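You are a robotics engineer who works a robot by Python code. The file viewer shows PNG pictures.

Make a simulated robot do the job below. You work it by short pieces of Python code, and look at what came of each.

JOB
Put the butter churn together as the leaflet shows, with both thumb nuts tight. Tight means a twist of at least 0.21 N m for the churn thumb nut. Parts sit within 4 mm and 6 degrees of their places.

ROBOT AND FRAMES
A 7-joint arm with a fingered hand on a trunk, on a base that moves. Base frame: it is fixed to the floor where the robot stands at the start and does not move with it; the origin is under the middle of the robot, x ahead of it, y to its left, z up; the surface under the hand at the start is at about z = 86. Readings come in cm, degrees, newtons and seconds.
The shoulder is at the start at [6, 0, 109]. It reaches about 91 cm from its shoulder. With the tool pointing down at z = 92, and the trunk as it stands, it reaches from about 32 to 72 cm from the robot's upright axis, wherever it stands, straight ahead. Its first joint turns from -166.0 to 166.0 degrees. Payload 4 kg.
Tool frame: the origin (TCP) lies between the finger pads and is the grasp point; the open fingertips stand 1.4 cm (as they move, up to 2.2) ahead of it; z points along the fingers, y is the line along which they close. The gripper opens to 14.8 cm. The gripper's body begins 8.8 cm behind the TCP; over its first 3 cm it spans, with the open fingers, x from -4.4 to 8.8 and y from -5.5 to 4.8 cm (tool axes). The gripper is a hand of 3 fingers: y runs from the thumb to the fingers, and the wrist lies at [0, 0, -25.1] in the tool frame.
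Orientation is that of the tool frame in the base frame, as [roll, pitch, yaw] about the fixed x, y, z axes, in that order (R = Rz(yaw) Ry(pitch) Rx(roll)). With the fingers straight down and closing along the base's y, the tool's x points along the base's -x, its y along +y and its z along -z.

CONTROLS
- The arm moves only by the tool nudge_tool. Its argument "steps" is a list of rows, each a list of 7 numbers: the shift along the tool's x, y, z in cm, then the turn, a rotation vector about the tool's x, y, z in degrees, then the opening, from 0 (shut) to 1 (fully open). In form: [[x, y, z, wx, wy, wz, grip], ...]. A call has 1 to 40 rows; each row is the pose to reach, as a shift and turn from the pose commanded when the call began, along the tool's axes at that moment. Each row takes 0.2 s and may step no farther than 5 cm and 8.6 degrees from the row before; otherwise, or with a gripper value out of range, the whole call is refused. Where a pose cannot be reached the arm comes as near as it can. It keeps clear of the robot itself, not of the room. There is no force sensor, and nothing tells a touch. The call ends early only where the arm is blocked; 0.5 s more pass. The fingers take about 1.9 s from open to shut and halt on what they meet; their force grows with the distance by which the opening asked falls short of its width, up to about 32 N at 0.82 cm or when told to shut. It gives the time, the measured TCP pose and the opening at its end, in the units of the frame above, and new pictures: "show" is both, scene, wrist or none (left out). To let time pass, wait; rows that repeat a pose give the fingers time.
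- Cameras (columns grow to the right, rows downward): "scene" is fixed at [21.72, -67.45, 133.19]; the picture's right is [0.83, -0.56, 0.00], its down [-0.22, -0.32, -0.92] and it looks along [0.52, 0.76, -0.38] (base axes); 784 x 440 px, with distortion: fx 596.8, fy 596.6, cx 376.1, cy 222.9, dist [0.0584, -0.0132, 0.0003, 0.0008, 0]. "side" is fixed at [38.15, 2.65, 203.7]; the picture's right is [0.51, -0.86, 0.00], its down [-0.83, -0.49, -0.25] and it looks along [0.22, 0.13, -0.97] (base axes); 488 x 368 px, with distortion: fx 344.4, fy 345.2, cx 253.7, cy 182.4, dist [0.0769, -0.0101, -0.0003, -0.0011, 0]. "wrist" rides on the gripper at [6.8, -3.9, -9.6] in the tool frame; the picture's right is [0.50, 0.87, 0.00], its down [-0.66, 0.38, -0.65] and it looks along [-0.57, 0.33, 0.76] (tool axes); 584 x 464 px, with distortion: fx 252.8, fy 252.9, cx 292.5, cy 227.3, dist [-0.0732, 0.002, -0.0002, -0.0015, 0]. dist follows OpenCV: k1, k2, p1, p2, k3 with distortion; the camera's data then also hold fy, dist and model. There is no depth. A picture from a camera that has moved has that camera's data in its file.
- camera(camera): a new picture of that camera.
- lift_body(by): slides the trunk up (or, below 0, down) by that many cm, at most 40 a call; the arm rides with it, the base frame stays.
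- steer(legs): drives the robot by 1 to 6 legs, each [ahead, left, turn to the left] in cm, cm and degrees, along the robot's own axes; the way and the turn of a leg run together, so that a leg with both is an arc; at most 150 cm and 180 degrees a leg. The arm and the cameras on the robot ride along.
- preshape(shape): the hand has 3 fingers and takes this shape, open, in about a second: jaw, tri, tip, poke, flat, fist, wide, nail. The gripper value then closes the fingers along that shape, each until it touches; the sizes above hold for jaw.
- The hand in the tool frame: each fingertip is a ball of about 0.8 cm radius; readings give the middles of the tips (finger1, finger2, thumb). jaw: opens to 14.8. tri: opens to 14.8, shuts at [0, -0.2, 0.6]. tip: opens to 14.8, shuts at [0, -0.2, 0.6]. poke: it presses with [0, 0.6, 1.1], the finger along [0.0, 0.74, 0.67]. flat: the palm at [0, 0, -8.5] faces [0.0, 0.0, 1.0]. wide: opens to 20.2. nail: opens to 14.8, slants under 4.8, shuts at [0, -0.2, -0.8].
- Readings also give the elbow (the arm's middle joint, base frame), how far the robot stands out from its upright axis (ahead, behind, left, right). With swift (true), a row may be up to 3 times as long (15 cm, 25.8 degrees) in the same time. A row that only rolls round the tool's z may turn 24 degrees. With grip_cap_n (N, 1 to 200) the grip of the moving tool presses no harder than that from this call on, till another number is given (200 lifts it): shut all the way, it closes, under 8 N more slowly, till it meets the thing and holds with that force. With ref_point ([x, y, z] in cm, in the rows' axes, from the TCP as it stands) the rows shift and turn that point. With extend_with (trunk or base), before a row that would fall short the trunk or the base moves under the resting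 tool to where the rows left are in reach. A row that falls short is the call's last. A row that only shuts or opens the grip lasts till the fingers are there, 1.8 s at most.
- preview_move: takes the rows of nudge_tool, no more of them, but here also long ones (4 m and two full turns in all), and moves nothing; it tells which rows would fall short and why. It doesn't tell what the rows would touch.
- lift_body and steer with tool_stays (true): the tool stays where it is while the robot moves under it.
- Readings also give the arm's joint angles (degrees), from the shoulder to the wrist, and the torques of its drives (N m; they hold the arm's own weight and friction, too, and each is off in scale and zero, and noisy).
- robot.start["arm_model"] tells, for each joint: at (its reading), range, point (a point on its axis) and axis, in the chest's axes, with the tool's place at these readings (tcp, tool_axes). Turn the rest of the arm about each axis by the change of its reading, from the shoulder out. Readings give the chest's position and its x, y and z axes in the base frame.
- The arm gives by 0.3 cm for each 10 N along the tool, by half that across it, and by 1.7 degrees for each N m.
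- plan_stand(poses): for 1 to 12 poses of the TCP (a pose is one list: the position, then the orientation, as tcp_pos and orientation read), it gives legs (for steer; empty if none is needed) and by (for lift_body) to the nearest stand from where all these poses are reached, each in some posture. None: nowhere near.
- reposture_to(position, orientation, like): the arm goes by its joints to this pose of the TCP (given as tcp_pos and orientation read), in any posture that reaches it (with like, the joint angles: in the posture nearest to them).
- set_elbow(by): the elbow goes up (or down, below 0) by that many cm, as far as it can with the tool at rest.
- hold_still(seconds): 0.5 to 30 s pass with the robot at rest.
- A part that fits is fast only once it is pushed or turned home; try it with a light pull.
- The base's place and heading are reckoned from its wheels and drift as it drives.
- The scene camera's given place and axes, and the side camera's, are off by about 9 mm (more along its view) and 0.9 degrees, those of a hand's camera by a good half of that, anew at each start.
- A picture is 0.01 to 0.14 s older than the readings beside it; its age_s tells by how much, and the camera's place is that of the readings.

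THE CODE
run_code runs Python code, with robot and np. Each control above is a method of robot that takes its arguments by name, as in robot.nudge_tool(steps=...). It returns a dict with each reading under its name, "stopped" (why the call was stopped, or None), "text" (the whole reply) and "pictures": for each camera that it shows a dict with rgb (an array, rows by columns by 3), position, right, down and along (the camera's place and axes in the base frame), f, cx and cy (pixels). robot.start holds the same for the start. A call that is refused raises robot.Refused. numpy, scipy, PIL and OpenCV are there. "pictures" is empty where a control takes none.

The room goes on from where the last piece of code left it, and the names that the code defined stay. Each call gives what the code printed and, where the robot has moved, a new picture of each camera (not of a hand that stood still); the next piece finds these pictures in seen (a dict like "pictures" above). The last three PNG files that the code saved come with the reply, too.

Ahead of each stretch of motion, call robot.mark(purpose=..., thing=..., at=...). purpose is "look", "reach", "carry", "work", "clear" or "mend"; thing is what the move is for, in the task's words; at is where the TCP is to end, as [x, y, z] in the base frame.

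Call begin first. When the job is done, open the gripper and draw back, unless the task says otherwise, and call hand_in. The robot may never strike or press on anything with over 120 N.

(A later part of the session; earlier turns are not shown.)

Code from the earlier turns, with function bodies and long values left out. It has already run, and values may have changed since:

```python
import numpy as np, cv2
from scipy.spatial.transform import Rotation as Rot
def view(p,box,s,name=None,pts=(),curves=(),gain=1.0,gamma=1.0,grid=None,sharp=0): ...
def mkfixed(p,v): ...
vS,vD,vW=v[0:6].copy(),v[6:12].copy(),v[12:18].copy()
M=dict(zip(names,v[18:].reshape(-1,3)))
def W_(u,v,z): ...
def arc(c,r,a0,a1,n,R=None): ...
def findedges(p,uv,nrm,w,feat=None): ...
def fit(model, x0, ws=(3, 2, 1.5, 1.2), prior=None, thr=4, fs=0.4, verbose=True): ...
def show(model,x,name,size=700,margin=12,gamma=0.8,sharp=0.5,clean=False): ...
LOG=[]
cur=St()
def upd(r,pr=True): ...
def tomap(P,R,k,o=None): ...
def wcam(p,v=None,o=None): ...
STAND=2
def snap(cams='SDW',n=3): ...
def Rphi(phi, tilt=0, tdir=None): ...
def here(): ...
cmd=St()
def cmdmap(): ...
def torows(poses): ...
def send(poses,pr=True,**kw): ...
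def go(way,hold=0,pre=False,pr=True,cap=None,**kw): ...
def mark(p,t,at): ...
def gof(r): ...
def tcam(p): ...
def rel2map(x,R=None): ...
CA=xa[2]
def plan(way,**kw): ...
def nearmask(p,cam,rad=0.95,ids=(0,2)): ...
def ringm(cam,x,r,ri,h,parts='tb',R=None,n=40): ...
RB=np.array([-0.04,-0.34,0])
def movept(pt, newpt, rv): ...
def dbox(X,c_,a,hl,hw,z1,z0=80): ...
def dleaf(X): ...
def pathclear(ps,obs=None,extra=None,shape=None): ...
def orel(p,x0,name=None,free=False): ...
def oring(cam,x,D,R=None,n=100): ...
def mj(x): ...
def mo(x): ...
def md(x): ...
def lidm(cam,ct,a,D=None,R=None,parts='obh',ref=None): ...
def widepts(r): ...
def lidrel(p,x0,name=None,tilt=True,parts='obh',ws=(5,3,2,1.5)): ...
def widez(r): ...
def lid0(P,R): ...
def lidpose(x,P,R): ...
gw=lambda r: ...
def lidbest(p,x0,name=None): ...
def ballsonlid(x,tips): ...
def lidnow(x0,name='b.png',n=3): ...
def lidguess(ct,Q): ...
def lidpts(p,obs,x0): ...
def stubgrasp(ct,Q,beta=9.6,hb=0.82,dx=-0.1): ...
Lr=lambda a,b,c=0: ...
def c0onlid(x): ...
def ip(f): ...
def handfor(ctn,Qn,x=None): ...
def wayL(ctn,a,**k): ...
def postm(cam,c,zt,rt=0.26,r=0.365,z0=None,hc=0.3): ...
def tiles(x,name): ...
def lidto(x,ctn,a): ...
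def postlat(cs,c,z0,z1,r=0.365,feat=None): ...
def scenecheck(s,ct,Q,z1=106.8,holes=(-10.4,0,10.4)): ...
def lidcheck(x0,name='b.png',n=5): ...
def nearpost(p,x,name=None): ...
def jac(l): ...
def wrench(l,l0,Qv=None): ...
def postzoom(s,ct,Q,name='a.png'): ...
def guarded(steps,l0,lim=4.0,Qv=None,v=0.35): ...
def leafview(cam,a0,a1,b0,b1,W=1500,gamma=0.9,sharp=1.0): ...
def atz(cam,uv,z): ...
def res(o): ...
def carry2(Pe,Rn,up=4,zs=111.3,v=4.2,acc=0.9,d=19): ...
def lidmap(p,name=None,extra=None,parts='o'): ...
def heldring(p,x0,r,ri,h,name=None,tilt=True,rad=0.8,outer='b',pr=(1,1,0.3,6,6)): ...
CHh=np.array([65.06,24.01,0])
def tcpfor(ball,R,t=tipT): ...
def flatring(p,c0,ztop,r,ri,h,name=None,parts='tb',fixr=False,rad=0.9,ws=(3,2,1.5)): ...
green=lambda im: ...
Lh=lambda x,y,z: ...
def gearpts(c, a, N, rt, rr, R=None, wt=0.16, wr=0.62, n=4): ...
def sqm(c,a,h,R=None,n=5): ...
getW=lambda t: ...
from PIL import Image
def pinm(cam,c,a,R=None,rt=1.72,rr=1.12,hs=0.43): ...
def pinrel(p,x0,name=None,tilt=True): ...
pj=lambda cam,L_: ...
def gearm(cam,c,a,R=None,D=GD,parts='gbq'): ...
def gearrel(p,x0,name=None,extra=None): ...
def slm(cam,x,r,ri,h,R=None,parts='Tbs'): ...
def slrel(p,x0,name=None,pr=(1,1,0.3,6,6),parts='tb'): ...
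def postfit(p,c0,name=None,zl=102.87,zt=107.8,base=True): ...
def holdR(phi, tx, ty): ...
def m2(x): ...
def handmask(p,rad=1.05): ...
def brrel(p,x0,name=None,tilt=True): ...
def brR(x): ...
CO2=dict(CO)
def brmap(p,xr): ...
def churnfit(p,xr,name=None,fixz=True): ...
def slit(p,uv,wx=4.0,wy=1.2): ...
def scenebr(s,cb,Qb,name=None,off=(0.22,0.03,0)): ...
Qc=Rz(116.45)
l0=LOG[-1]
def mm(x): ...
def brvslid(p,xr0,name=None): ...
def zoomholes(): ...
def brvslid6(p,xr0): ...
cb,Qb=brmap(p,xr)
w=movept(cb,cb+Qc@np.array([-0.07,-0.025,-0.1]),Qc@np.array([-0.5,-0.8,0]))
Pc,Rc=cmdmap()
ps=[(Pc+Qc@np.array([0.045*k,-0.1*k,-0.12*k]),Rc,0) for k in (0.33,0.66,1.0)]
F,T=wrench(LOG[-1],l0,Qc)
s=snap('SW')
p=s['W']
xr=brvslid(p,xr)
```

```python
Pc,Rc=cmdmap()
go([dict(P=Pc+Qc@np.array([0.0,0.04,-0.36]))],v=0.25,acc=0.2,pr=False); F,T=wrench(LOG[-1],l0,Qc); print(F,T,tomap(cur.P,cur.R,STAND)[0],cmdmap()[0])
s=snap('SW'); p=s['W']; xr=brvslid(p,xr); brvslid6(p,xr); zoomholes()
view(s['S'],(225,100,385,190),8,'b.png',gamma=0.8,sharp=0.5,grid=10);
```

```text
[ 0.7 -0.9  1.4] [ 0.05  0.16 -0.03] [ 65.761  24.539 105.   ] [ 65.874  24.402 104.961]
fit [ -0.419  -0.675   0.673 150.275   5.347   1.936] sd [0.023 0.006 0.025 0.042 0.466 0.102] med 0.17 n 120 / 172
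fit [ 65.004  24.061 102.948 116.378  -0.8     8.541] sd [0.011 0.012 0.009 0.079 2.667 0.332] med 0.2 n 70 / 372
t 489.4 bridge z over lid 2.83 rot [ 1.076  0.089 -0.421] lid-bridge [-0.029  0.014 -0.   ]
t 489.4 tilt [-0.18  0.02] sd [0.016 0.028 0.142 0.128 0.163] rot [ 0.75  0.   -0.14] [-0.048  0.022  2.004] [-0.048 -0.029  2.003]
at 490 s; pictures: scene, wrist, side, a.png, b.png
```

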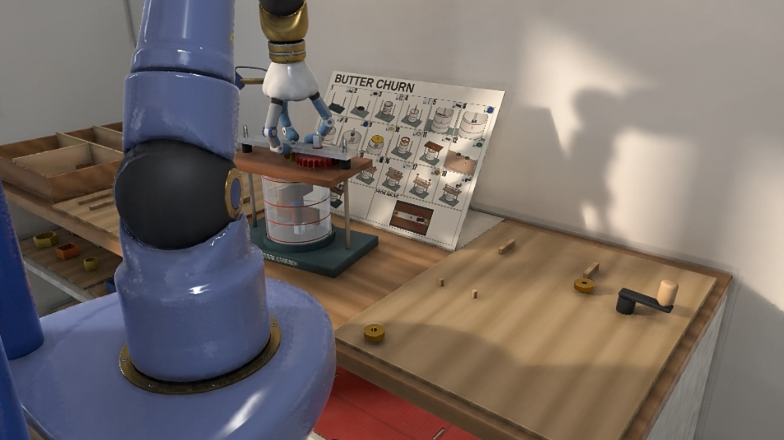

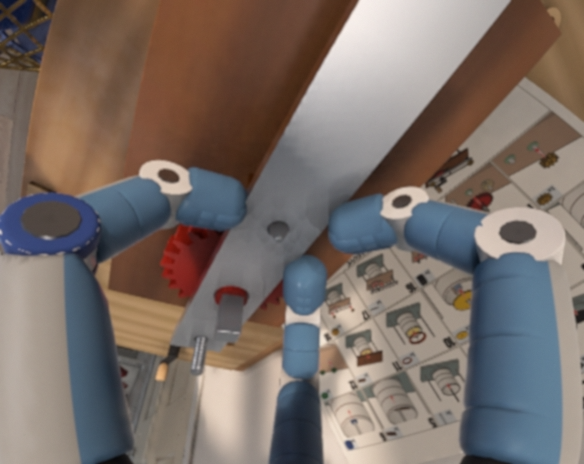

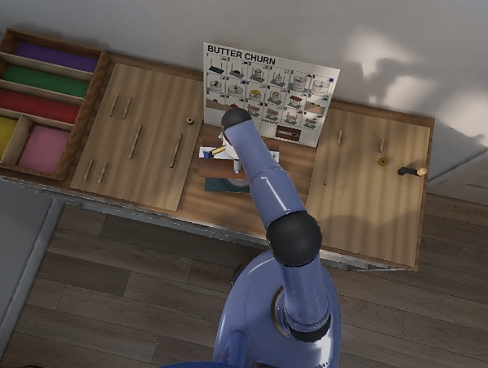

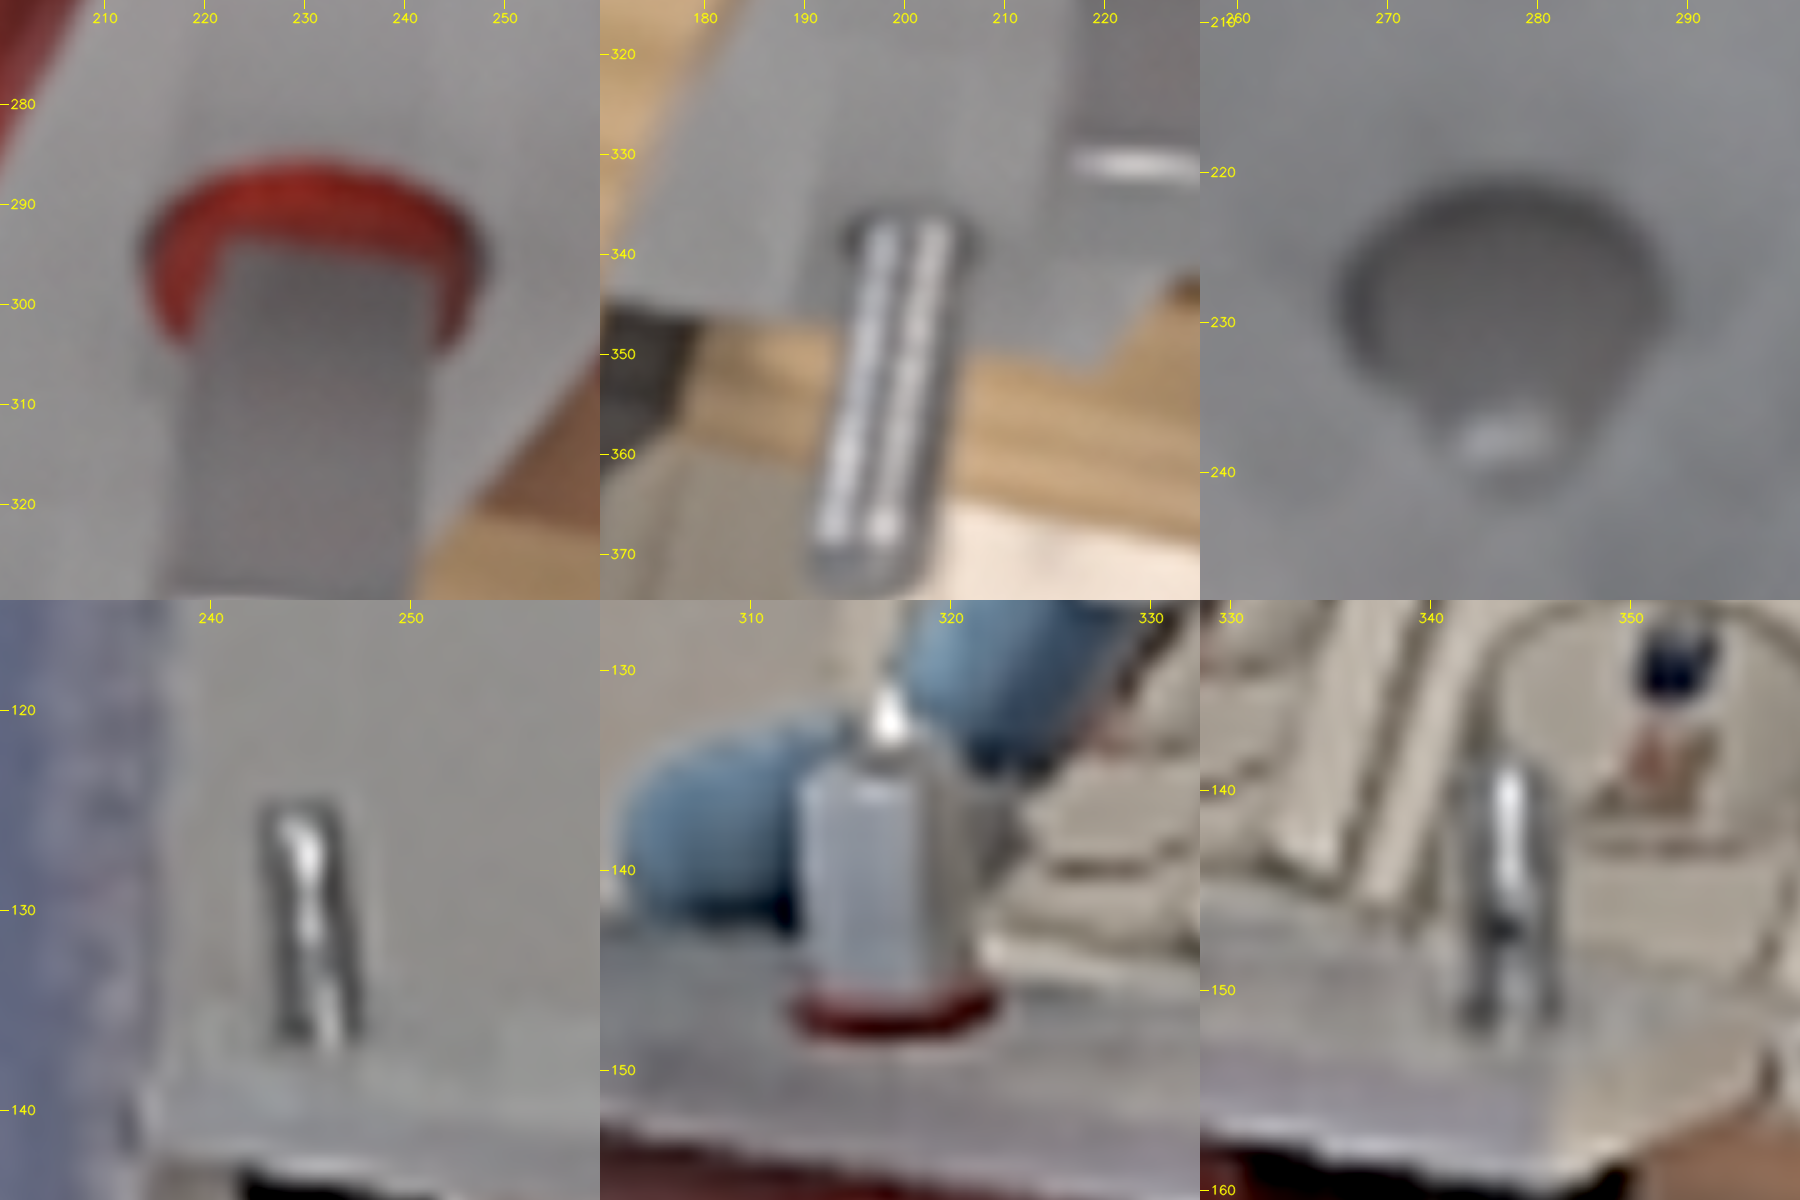

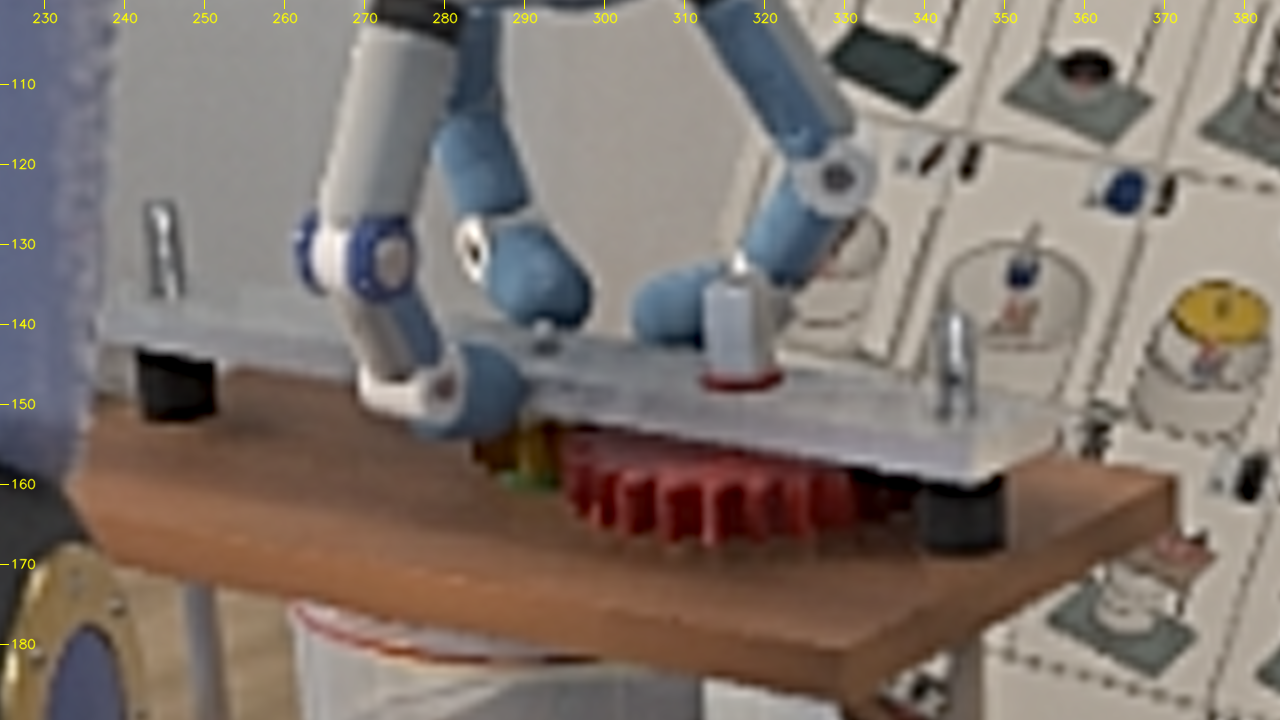

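```python
Pc,Rc=cmdmap()
NA=M['nutA']+RB; NB=M['nutB']+RB
def prev(P,phi,via=None,tilt=0,td=0):
    R=Rphi(phi,tilt,td); ps=[(Pc+[0,0,8],Rc,0.3),(np.array([P[0],P[1],111]),R,0.3),(np.array(P)+[0,0,3],R,0.3),(np.array(P),R,0.3)]
    return robot.preview_move(steps=torows(ps))['text'][:420]
for phi in (-30,30):
    print('A',phi,prev([NA[0],NA[1],88.4],phi)); 
print('B',prev([NB[0],NB[1],88.4],30))
print(cur.r['text'])
cs=mkfixed(s['S'],vS)
t=[view(s['S'],(354,315,394,350),16,gamma=0.8,sharp=0.6,grid=10),view(s['S'],(564,268,604,303),16,gamma=0.8,sharp=0.6,grid=10)]
Image.fromarray(np.hstack(t)).save('a.png')
view(s['S'],(605,268,690,325),14,'b.png',gamma=0.6,sharp=0.6,grid=10);
```

```text
A -30 would fall short: row 3, 4 (row 3: joint 4 at its end (1 is at the shoulder); short by 6.2 cm and 0.0 degrees; the last pose is in reach with the trunk moved by -10.0 cm; with extend_with the robot looks for a place from which the rows are in reach)
fingertips at the last pose, as now bent (base frame): [[61.7, -7.0, 89.5], [63.3, -9.7, 89.5], [58.6, -10.6, 89.2]]
A 30 would fall short: row 3, 4 (row 3: joint 4 at its end (1 is at the shoulder); short by 6.2 cm and 0.0 degrees; the last pose is in reach with the trunk moved by -10.0 cm; with extend_with the robot looks for a place from which the rows are in reach)
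fingertips at the last pose, as now bent (base frame): [[59.6, -7.6, 89.5], [62.8, -7.6, 89.5], [61.2, -12.1, 89.2]]
B every row is in reach
fingertips at the last pose, as now bent (base frame): [[93.2, -15.1, 89.5], [96.4, -15.1, 89.5], [94.8, -19.6, 89.2]]
clock: 489.4
tcp_pos: [67.37, 24.88, 105.0]
orientation: [175.7, -1.8, 116.2]
width: 4.09
shape: nail
fingertips: [[1.68, 1.54, -1.09], [-1.6, 1.53, -1.1], [-0.05, -3.01, -0.91]]
joint angles: [-33.2, 23.8, 1.8, 97.4, -1.1, 54.2, 26.3]
joint torques: [-0.25, -12.9, 0.23, -6.5, 0.1, -0.01, -0.02]
elbow: [48.08, -0.18, 143.62]
joints allow a turn about the tool's z of: [190.0, -240.0]
trunk travel left (down, up): [-57.9, 1.1]
robot x, y, heading: [31.89, -14.83, 16.8]
stands out: [51.4, 31.3, 35.7, 27.8]
chest position: [31.41, -14.75, 114.32]
chest axes: [[0.957, 0.29, -0.0001], [-0.29, 0.957, -0.0001], [0.0, 0.0001, 1.0]]
at 490 s; pictures: scene, wrist, side, a.png, b.png
```

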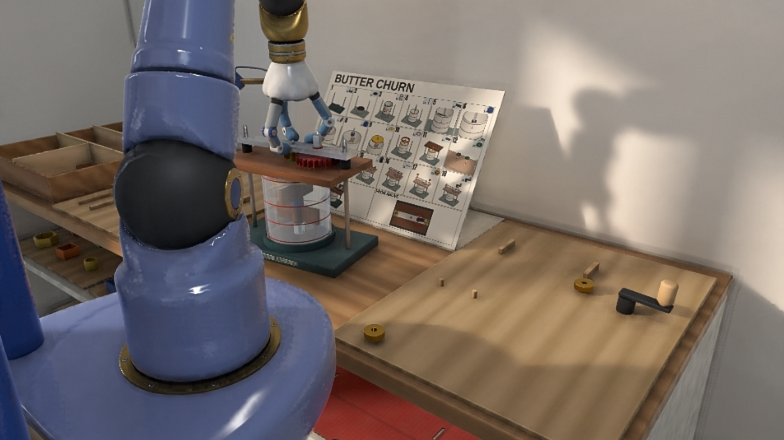

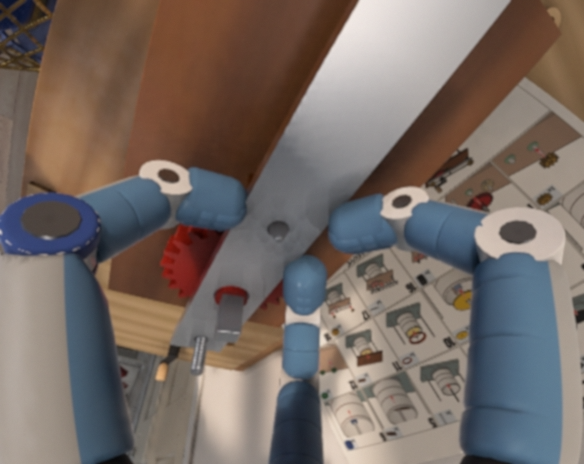

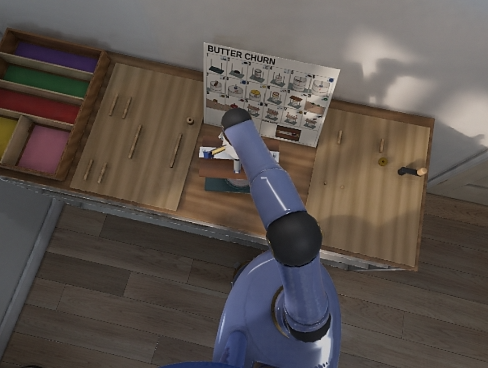

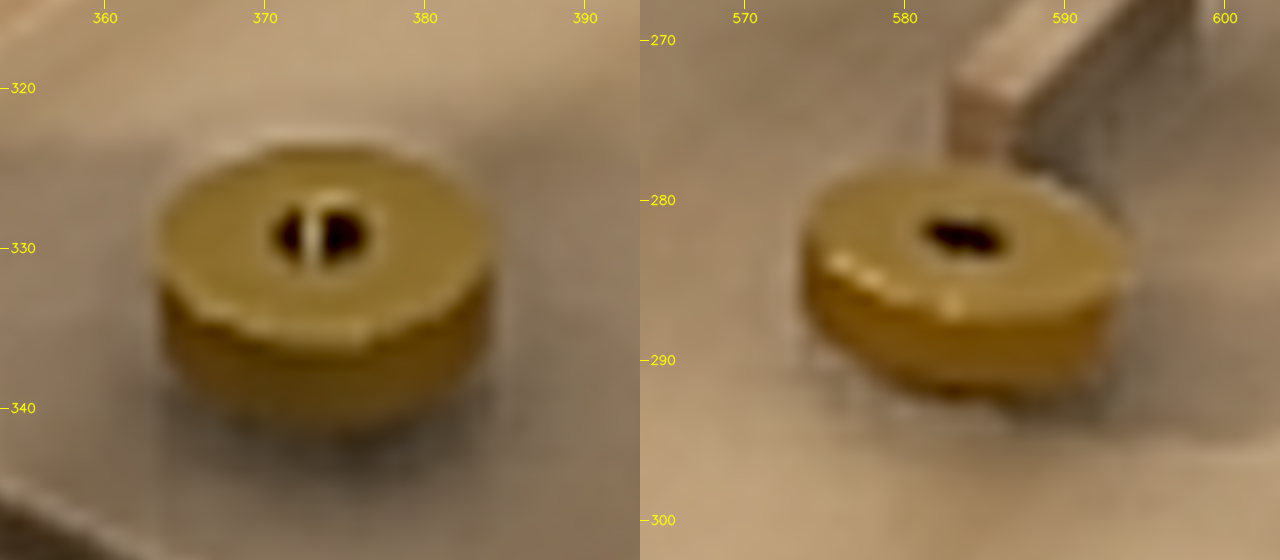

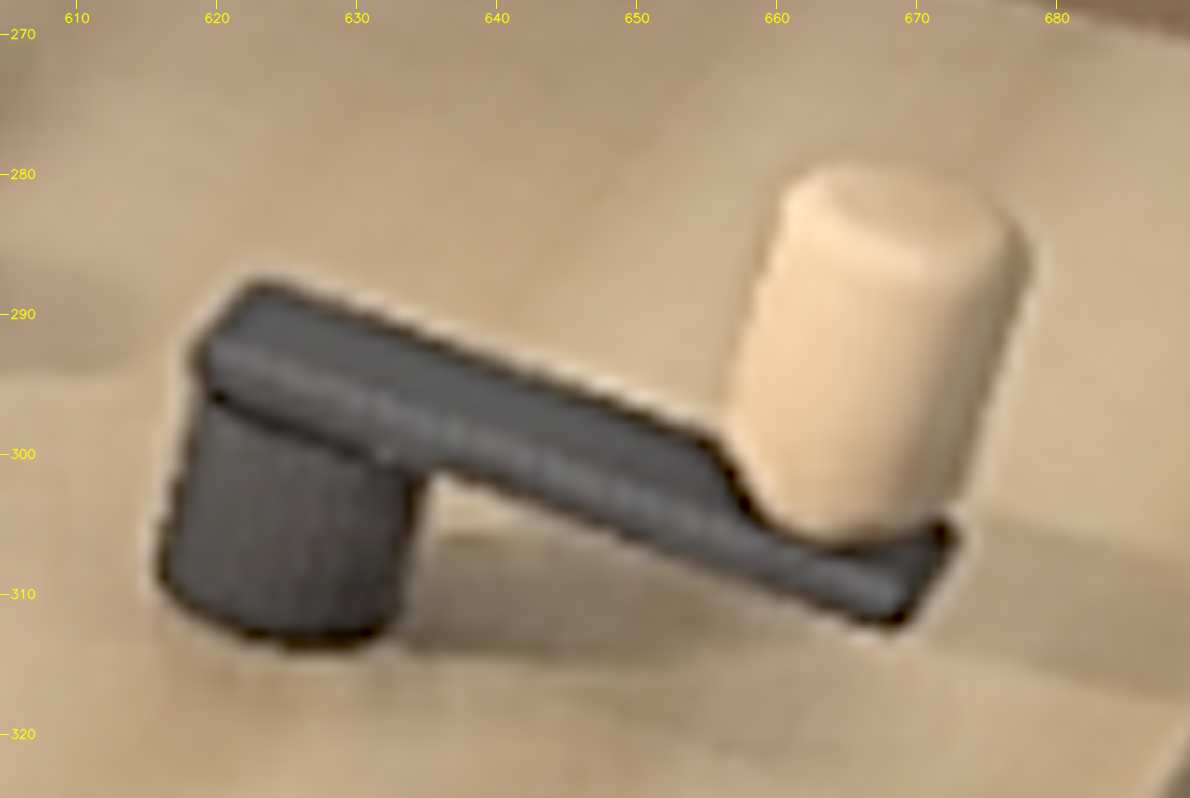

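```python
Pc,Rc=cmdmap()
mark('clear','metal bridge',Pc+[0,0,6])
send([(Pc,Rc,gof(3.6))],pr=False); print(cur.r['fingertips'])
ps=plan([dict(P=Pc+[0,0,2.0],b=0.8),dict(P=Pc+[0,0,6.3],g=gof(5.0),R=Rphi(-30))],v=2.5,acc=0.8); send(ps,pr=False)
upd(robot.preshape(shape='jaw'),False); cmd.g=1.0
Pc,Rc=cmdmap(); NA=M['nutA']+RB+[-0.15,-0.03,0]
Ph_=np.array([NA[0],NA[1],103.3]); e=Ph_[:2]-Pc[:2]; e/=np.linalg.norm(e)
way=[dict(P=np.array([*(Pc[:2]+e*22),111.3]),R=Rphi(20),g=gof(4.0),b=7),dict(P=Ph_,R=Rphi(47),g=gof(3.1))]
ps=plan(way,v=4.2,acc=0.9)
CO2['bridge']=lambda X:dbox(X,CHh,CA,11.95,1.72,105.7)
pcl=pathclear(ps,CO2,shape='jaw'); print(len(ps),pcl)
pv=robot.preview_move(steps=torows(ps))['text']; print(pv[:300])
if min(v[0] for k,v in pcl.items())>0.5 and 'every row' in pv:
    mark('reach','thumb nut',[NA[0],NA[1],88.4]); send(ps)
s=snap(); p=s['W']
view(s['S'],(225,100,385,190),8,'b.png',gamma=0.8,sharp=0.5,grid=10);
```

```text
[[3.06, 1.81, -0.37], [-2.97, 1.79, -0.33], [-0.06, -3.59, -0.27]]
14 {'postL': (4.58, 1), 'postR': (1.87, 4), 'shaft': (3.91, 3), 'jar': (7.85, 2), 'leaf': (18.99, 0), 'wall': (27.73, 0), 'gear': (4.11, 2), 'lid': (6.84, 0), 'bridge': (4.05, 2)}
every row is in reach
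fingertips at the last pose, as now bent (base frame): [[53.1, -7.3, 102.7], [66.5, -3.2, 102.6], [63.4, -17.0, 102.7]]
t 496.8 map [ 59.25  -9.4  103.25] phi 47.1 meas-cmd [-0.05  0.11 -0.05] [0.07 0.13 0.07] w 4.53 g 0.311 
  q [-9.5, -9.3, -15.7, 142.8, -3.4, 46.3, -94.1] tq [-0.59, -3.46, 0.53, -5.88, -0.08, 0.06, -0.01] chest z 114.32 
  tips [[2.5, 1.42, 0.61], [-2.46, 1.36, 0.53], [0.04, -3.07, 0.57]]
at 497 s; pictures: scene, wrist, side, b.png
```

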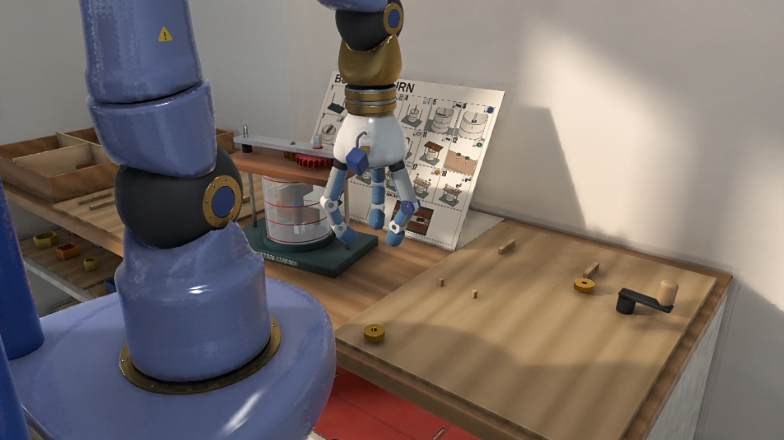

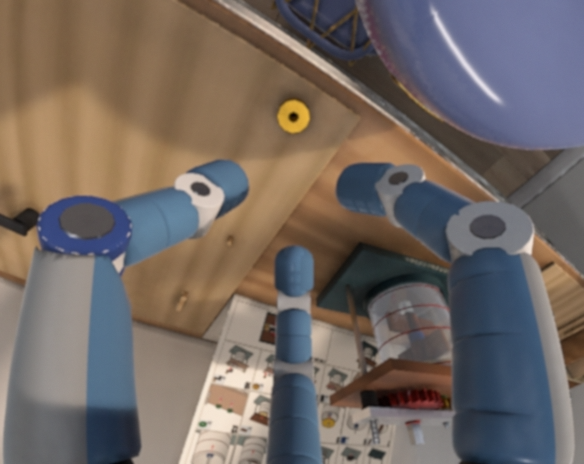

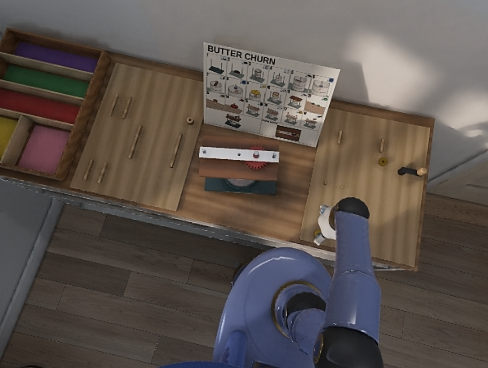

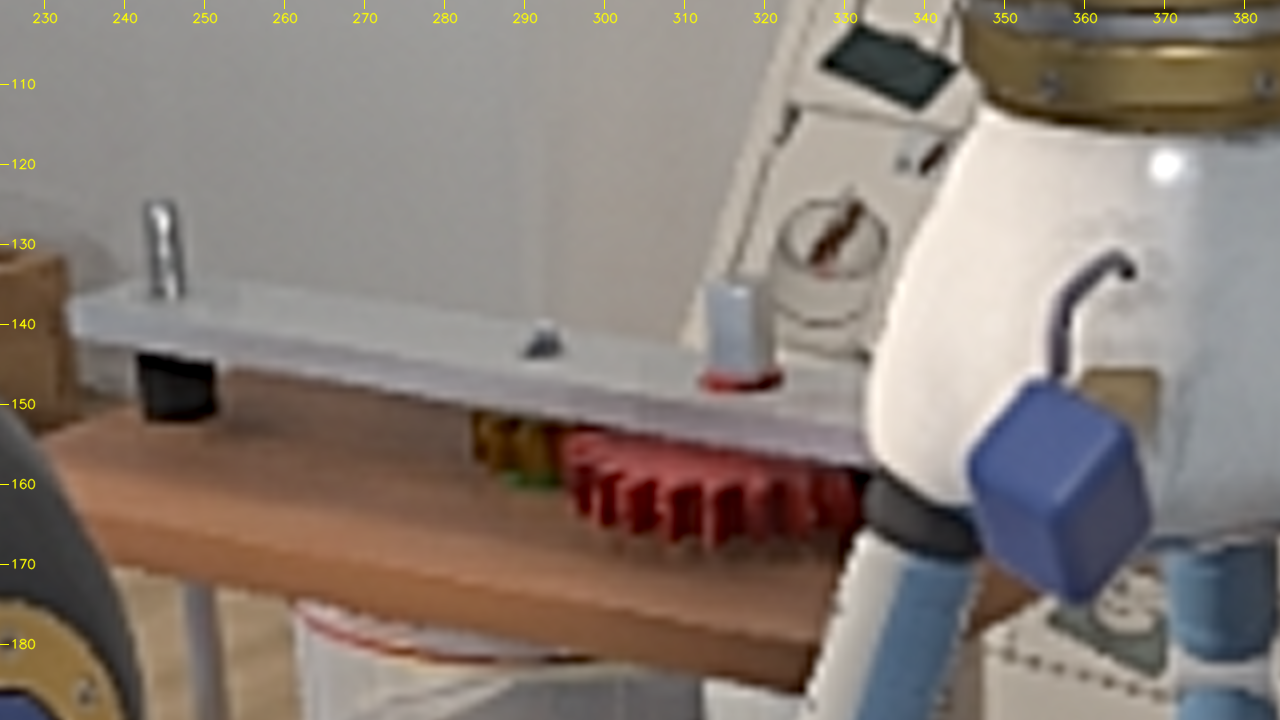

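```python
cd=mkfixed(s['D'],vD); cw=wcam(p); cs=mkfixed(s['S'],vS)
edge=lambda u,z:np.array([W_(u,v,z) for v in np.linspace(-50,10,61)])
view(s['D'],(200,215,360,335),7,'a.png',gamma=0.7,sharp=0.5,grid=10,curves=[cd.proj(edge(49.3,86)),(cd.proj(edge(49.3,95)),1)])
view(p,(300,0,584,200),4,'b.png',gamma=0.7,sharp=0.5,grid=20,curves=[cw.proj(edge(49.3,86)[15:]),(cw.proj(edge(49.3,95)[15:]),1)])
view(s['S'],(0,230,420,440),2.6,'c.png',gamma=0.7,sharp=0.5,grid=20,curves=[cs.proj(edge(49.3,86))])
print(cur.r['stands out'])
```

```text
[36.4, 31.3, 33.5, 27.8]
at 497 s; pictures: a.png, b.png, c.png
```

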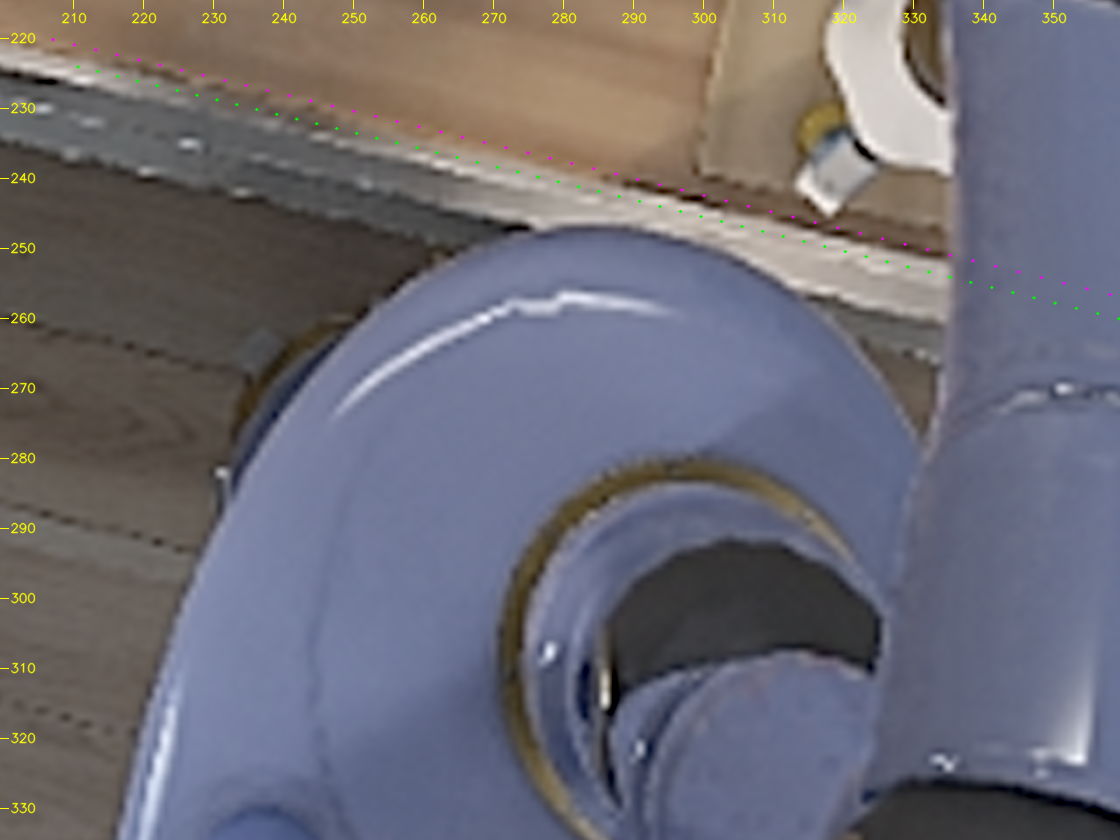

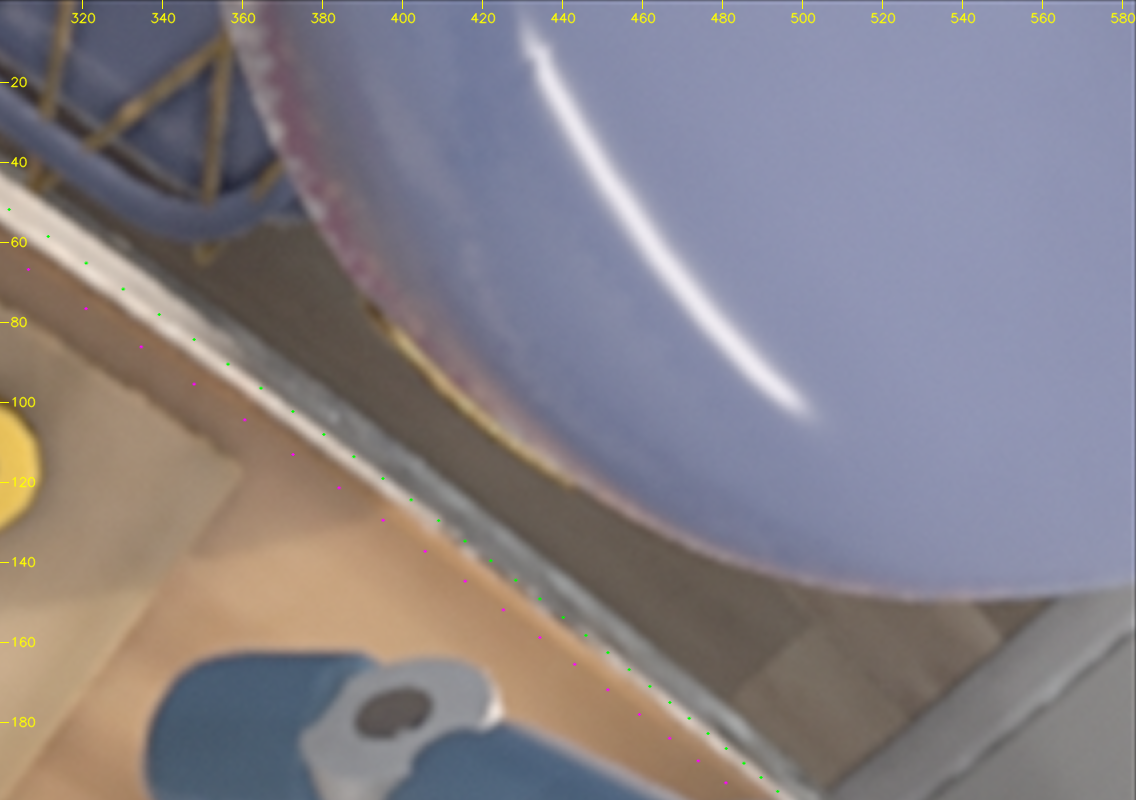

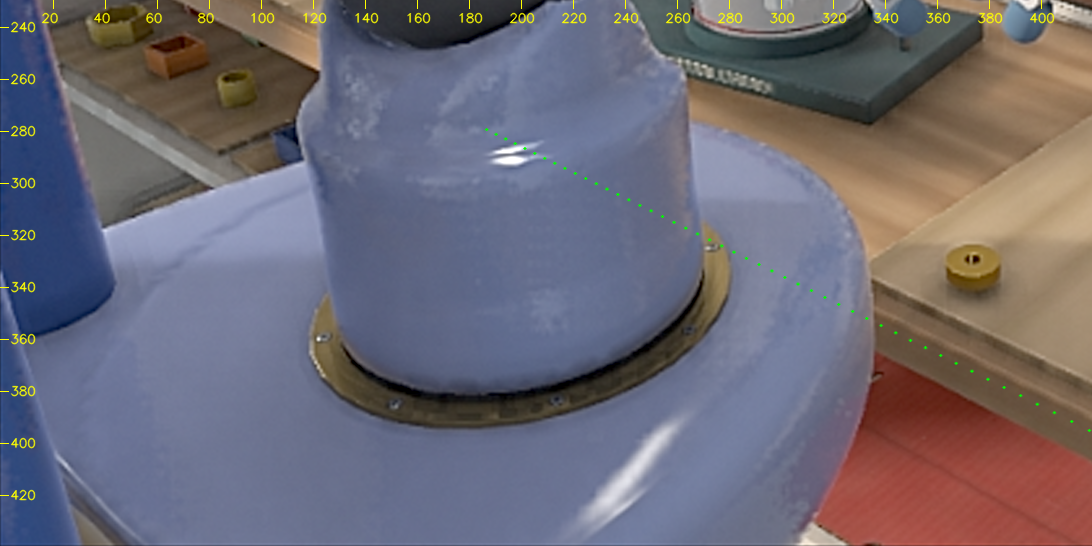

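```python
z0=cur.r['chest position'][2]
upd(robot.lift_body(by=-11.5)); dzc=cur.r['chest position'][2]-z0; print(dzc)
cmd.P=cmd.P+[0,0,dzc]
s=snap(); p=s['W']; print(here()[0],cmdmap()[0])
view(p,(235,140,355,260),8,'a.png',gamma=0.8,sharp=0.5,grid=10);
```

```text
t 498.7 tcp [60.91, -9.03, 91.85] [180.0, -0.1, -162.8] w 4.56 stop None 
  q [-11.5, -9.5, -17.3, 142.9, -3.9, 46.4, -93.3] tq [-0.27, -3.29, 0.29, -5.32, 0.02, -0.1, -0.06] base [31.89, -14.83, 16.8] chest [31.41, -14.92, 102.92]
-11.399999999999991
[59.351 -9.399 91.961] [59.295 -9.502 91.9  ]
at 499 s; pictures: scene, wrist, side, a.png
```

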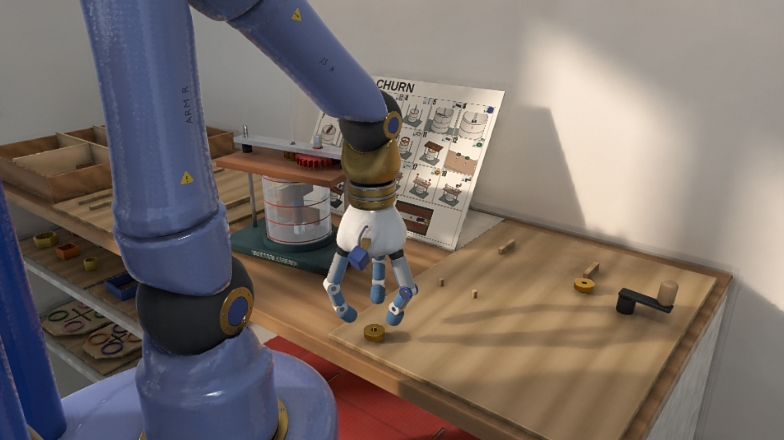

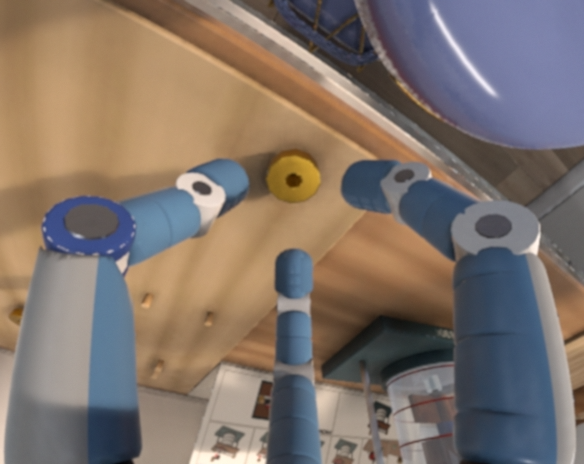

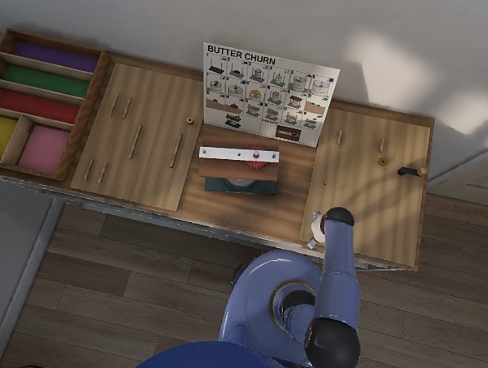

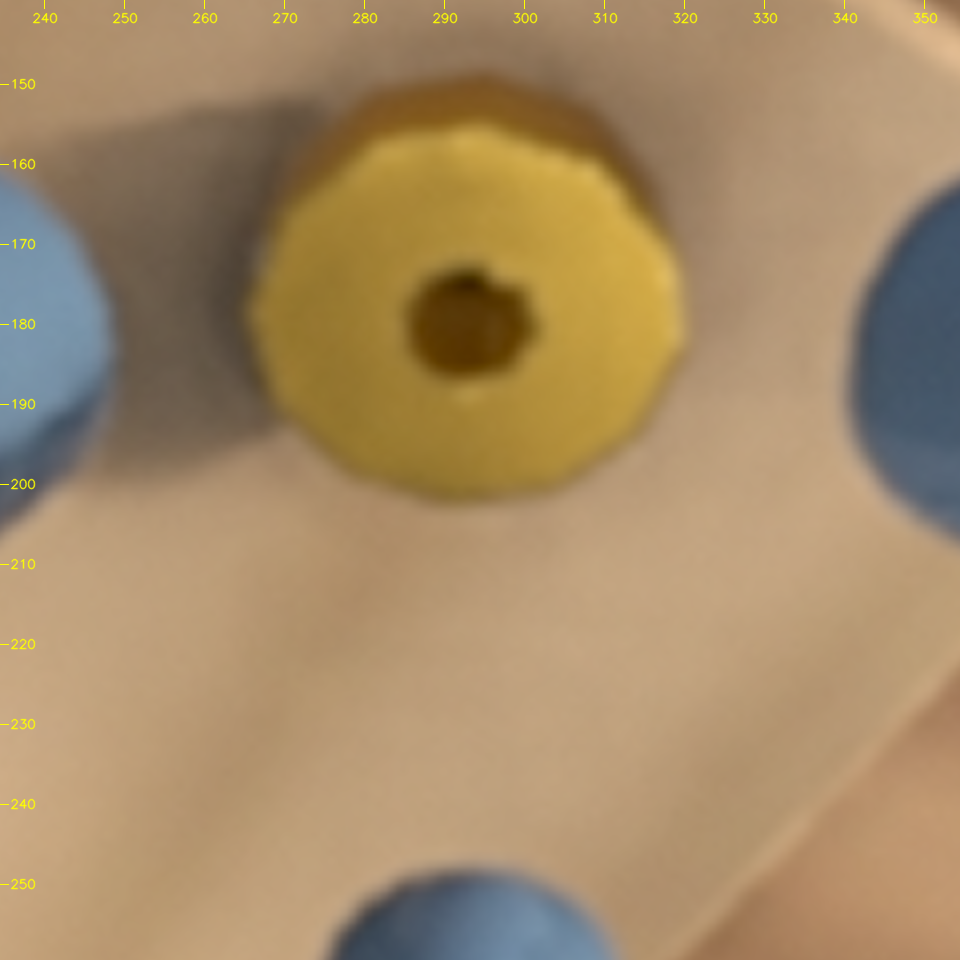

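```python
cw=wcam(p); nearmask(p,tcam(p),0.9)
c0=atz(cw,(293,180),88.23); print(c0,here()[0])
mm=lambda x:ringm(cw,[x[0],x[1],88.23],x[2],x[3],x[4],'tb',n=72)
x=fit(mm,[c0[0],c0[1],1.43,0.42,0.8],ws=(3,2,1.5,1.2),thr=3,prior=[1,1,0.2,0.1,0.3]); xn=x
show(mm,x,'a.png',600,margin=10,clean=True)
def flats(cam,c,r,R=None):
    a=np.radians(np.arange(0,360,2.5)); R=np.eye(3) if R is None else R
    P=np.array(c)+np.c_[r*np.cos(a),r*np.sin(a),0*a]@R.T; uv=cam.proj(P); t=np.gradient(uv,axis=0); t/=np.linalg.norm(t,axis=1)[:,None]; n=np.c_[-t[:,1],t[:,0]]
    off,sg=findedges(cam.p,uv,n,1.5); X=np.array([atz(cam,q,c[2]) for q in uv+off[:,None]*n]); rr=np.hypot(*(X-c)[:,:2].T); w=np.clip(sg/15,0,1)
    out={}
    for N in (8,10,12,14,16):
        z=(w*(rr-np.average(rr,weights=w))*np.exp(1j*N*a)).sum()/w.sum()*2; out[N]=(round(abs(z),4),round(float(np.degrees(np.angle(z))/N+180/N),1))
    return out
print(flats(cw,np.array([x[0],x[1],88.23]),x[2]))
```

```text
[59.344 -9.517 88.23 ] [59.351 -9.399 91.961]
fit [59.367 -9.478  1.453  0.425  0.85 ] sd [0.005 0.005 0.005 0.007 0.028] med 0.26 n 137 / 144
{8: (np.float64(0.0053), 40.2), 10: (np.float64(0.006), 24.7), 12: (np.float64(0.0064), 28.1), 14: (np.float64(0.0043), 1.9), 16: (np.float64(0.0015), 16.2)}
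at 499 s; pictures: a.png
```

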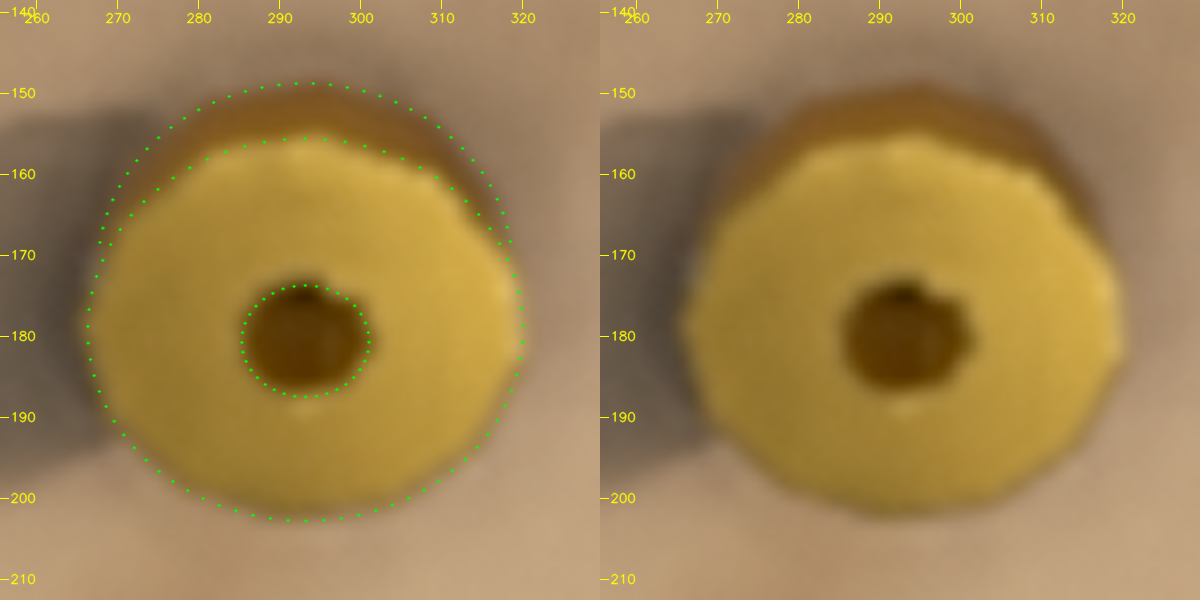

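```python
Ph=here()[0]; Pc,Rc=cmdmap(); Rg=Rphi(58)
tgt=np.array([xn[0],xn[1],88.36])+(Pc-Ph)*[1,1,0]+rel2map([0.03,0.05,0])
go([dict(P=np.array([tgt[0],tgt[1],90.0]),R=Rg,b=0.6),dict(P=tgt,g=gof(2.75))],v=1.8,acc=0.5,pr=False)
Pc,Rc=cmdmap()
send([(Pc,Rc,0)]*4,grip_cap_n=12)
s=snap('SW'); p=s['W']
tp=np.array(cur.r['fingertips']); print(np.hypot(tp[:,0],tp[:,1]))
def nutrel(p,x0,name=None,pr=(1,1,0.3,6,6),hole=True):
    ct=tcam(p); handmask(p,0.85)
    def mm(x):
        R=Rot.from_rotvec(np.radians([x[3],x[4],0])).as_matrix()
        return ringm(ct,x,1.453,0.425 if hole else 0,0.85,'tb',R,n=72)
    x=fit(mm,x0,ws=(3,2,1.5,1.2),thr=3,prior=list(pr))
    if name: show(mm,x,name,600,margin=20,clean=True,gamma=0.7)
    return x
xr0=nutrel(p,[0,-0.05,-0.15,0,0],'a.png')
```

```text
t 501.9 map [59.28 -9.46 88.26] phi 57.9 meas-cmd [-0.02  0.07 -0.1 ] [-0.18 -0.09 -0.13] w 2.51 g 0.000 
  q [-12.7, -4.0, -19.3, 146.2, -2.4, 37.5, -105.9] tq [-0.26, -4.51, 0.28, -5.03, -0.02, -0.18, -0.03] chest z 102.92 
  tips [[1.67, 0.98, 0.57], [-1.71, 0.93, 0.54], [0.0, -2.02, 0.51]]
[1.936 1.947 2.02 ]
fit [-0.083  0.073 -0.058  0.525  0.5  ] sd [0.028 0.005 0.035 0.735 0.682] med 0.17 n 91 / 144
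at 502 s; pictures: scene, wrist, side, a.png
```

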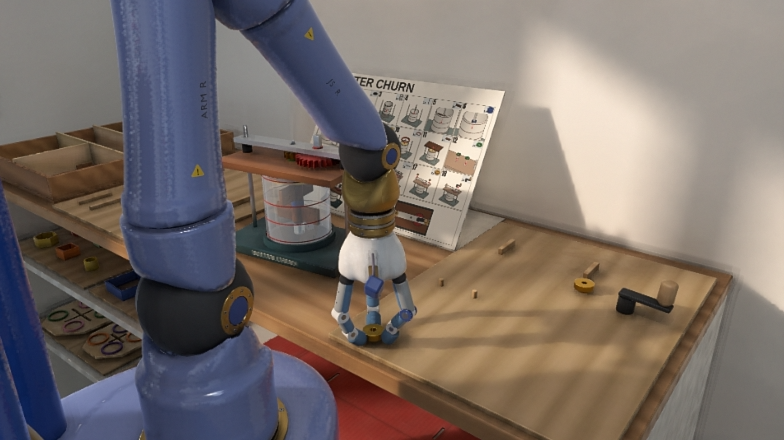

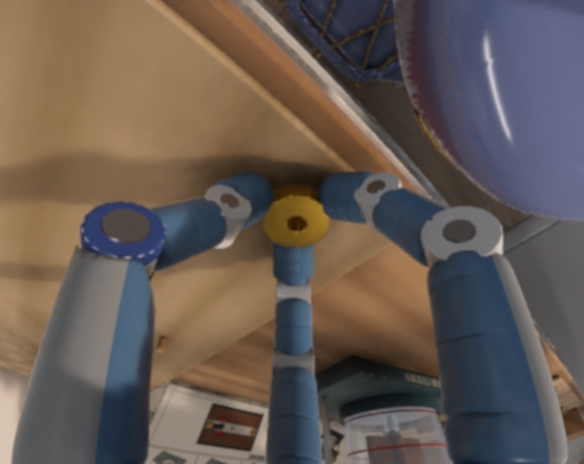

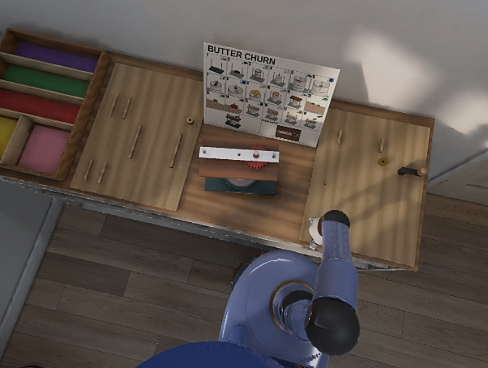

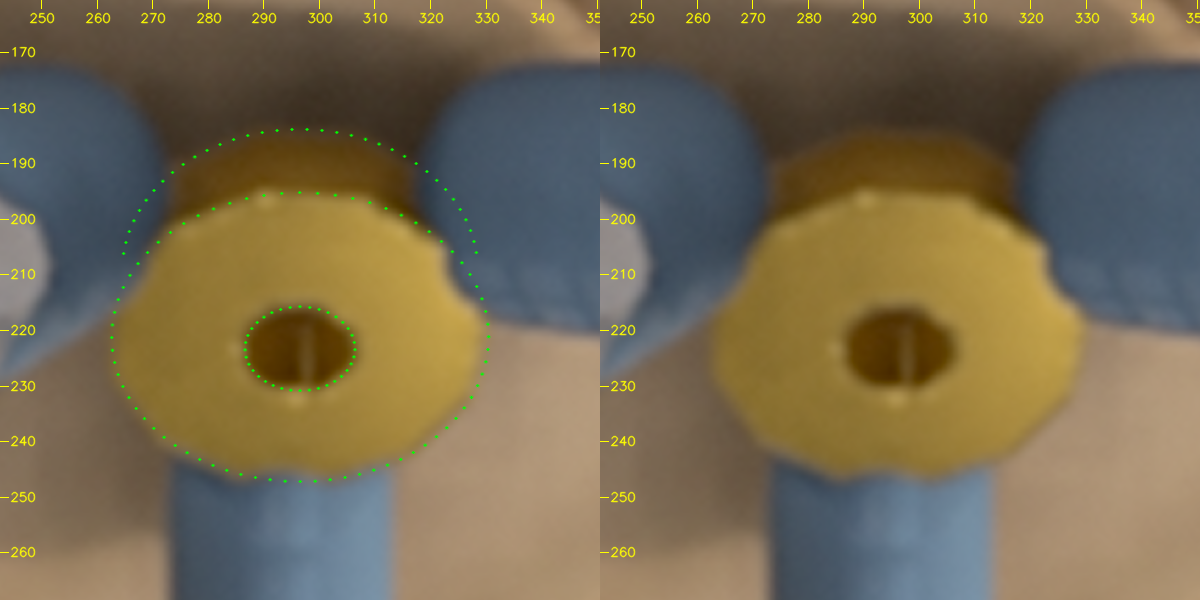

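```python
Rn=Rphi(128); PRh=Lh(10.4,0,0)
Pe=np.array([PRh[0],PRh[1],111.2])-rel2map([-0.05,0.07,0],Rn)+[0.08,0.0,0]
Pc,Rc=cmdmap(); e=Pc[:2]-Pe[:2]; e/=np.linalg.norm(e)
way=[dict(P=Pc+[0,0,1.0],v=0.9,b=0.01),dict(P=Pc+[0.5,0,7],b=4),dict(P=np.array([*(Pe[:2]+e*11),111.9]),R=Rphi(115),b=7),dict(P=Pe,R=Rn)]
ps=plan(way,v=4.0,acc=0.9)
nx=np.vstack([arc([0,0,0.9],1.45,0,2*np.pi,16),arc([0,0,1.5],0.9,0,2*np.pi,16)])
pcl=pathclear([(P,R,gof(2.0)) for P,R,g in ps],CO2,extra=nx,shape='jaw'); print(len(ps),pcl)
pv=robot.preview_move(steps=torows(ps))['text']; print(pv[:300])
if min(v[0] for v in pcl.values())>0.6 and 'every row' in pv:
    mark('carry','thumb nut',[Pe[0],Pe[1],109]); send(ps)
    s=snap(); p=s['W']
    xr=nutrel(p,xr0,'a.png')
    view(s['S'],(310,100,380,170),12,'b.png',gamma=0.8,sharp=0.5,grid=10);
```

```text
16 {'postL': (15.8, 15), 'postR': (1.82, 15), 'shaft': (7.5, 15), 'jar': (8.09, 15), 'leaf': (20.42, 15), 'wall': (26.69, 15), 'gear': (2.8, 15), 'lid': (6.78, 15), 'bridge': (3.98, 15)}
every row is in reach
fingertips at the last pose, as now bent (base frame): [[70.7, 13.4, 110.5], [70.3, 16.8, 110.6], [73.4, 15.5, 110.6]]
t 505.7 map [ 69.85  14.84 110.97] phi 127.9 meas-cmd [ 0.05  0.06 -0.23] [-0.07 -0.21 -0.13] w 2.53 g 0.000 
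  q [-28.3, 14.4, -7.0, 79.5, 1.6, 86.0, -149.9] tq [-0.01, -11.79, -0.07, -6.93, 0.04, -0.09, -0.06] chest z 102.92 
  tips [[1.67, 0.98, 0.57], [-1.54, 0.97, 0.53], [0.04, -1.92, 0.46]]
fit [-0.015  0.071 -0.134  0.624 -0.278] sd [0.02  0.005 0.026 0.739 0.583] med 0.19 n 87 / 144
at 506 s; pictures: scene, wrist, side, a.png, b.png
```

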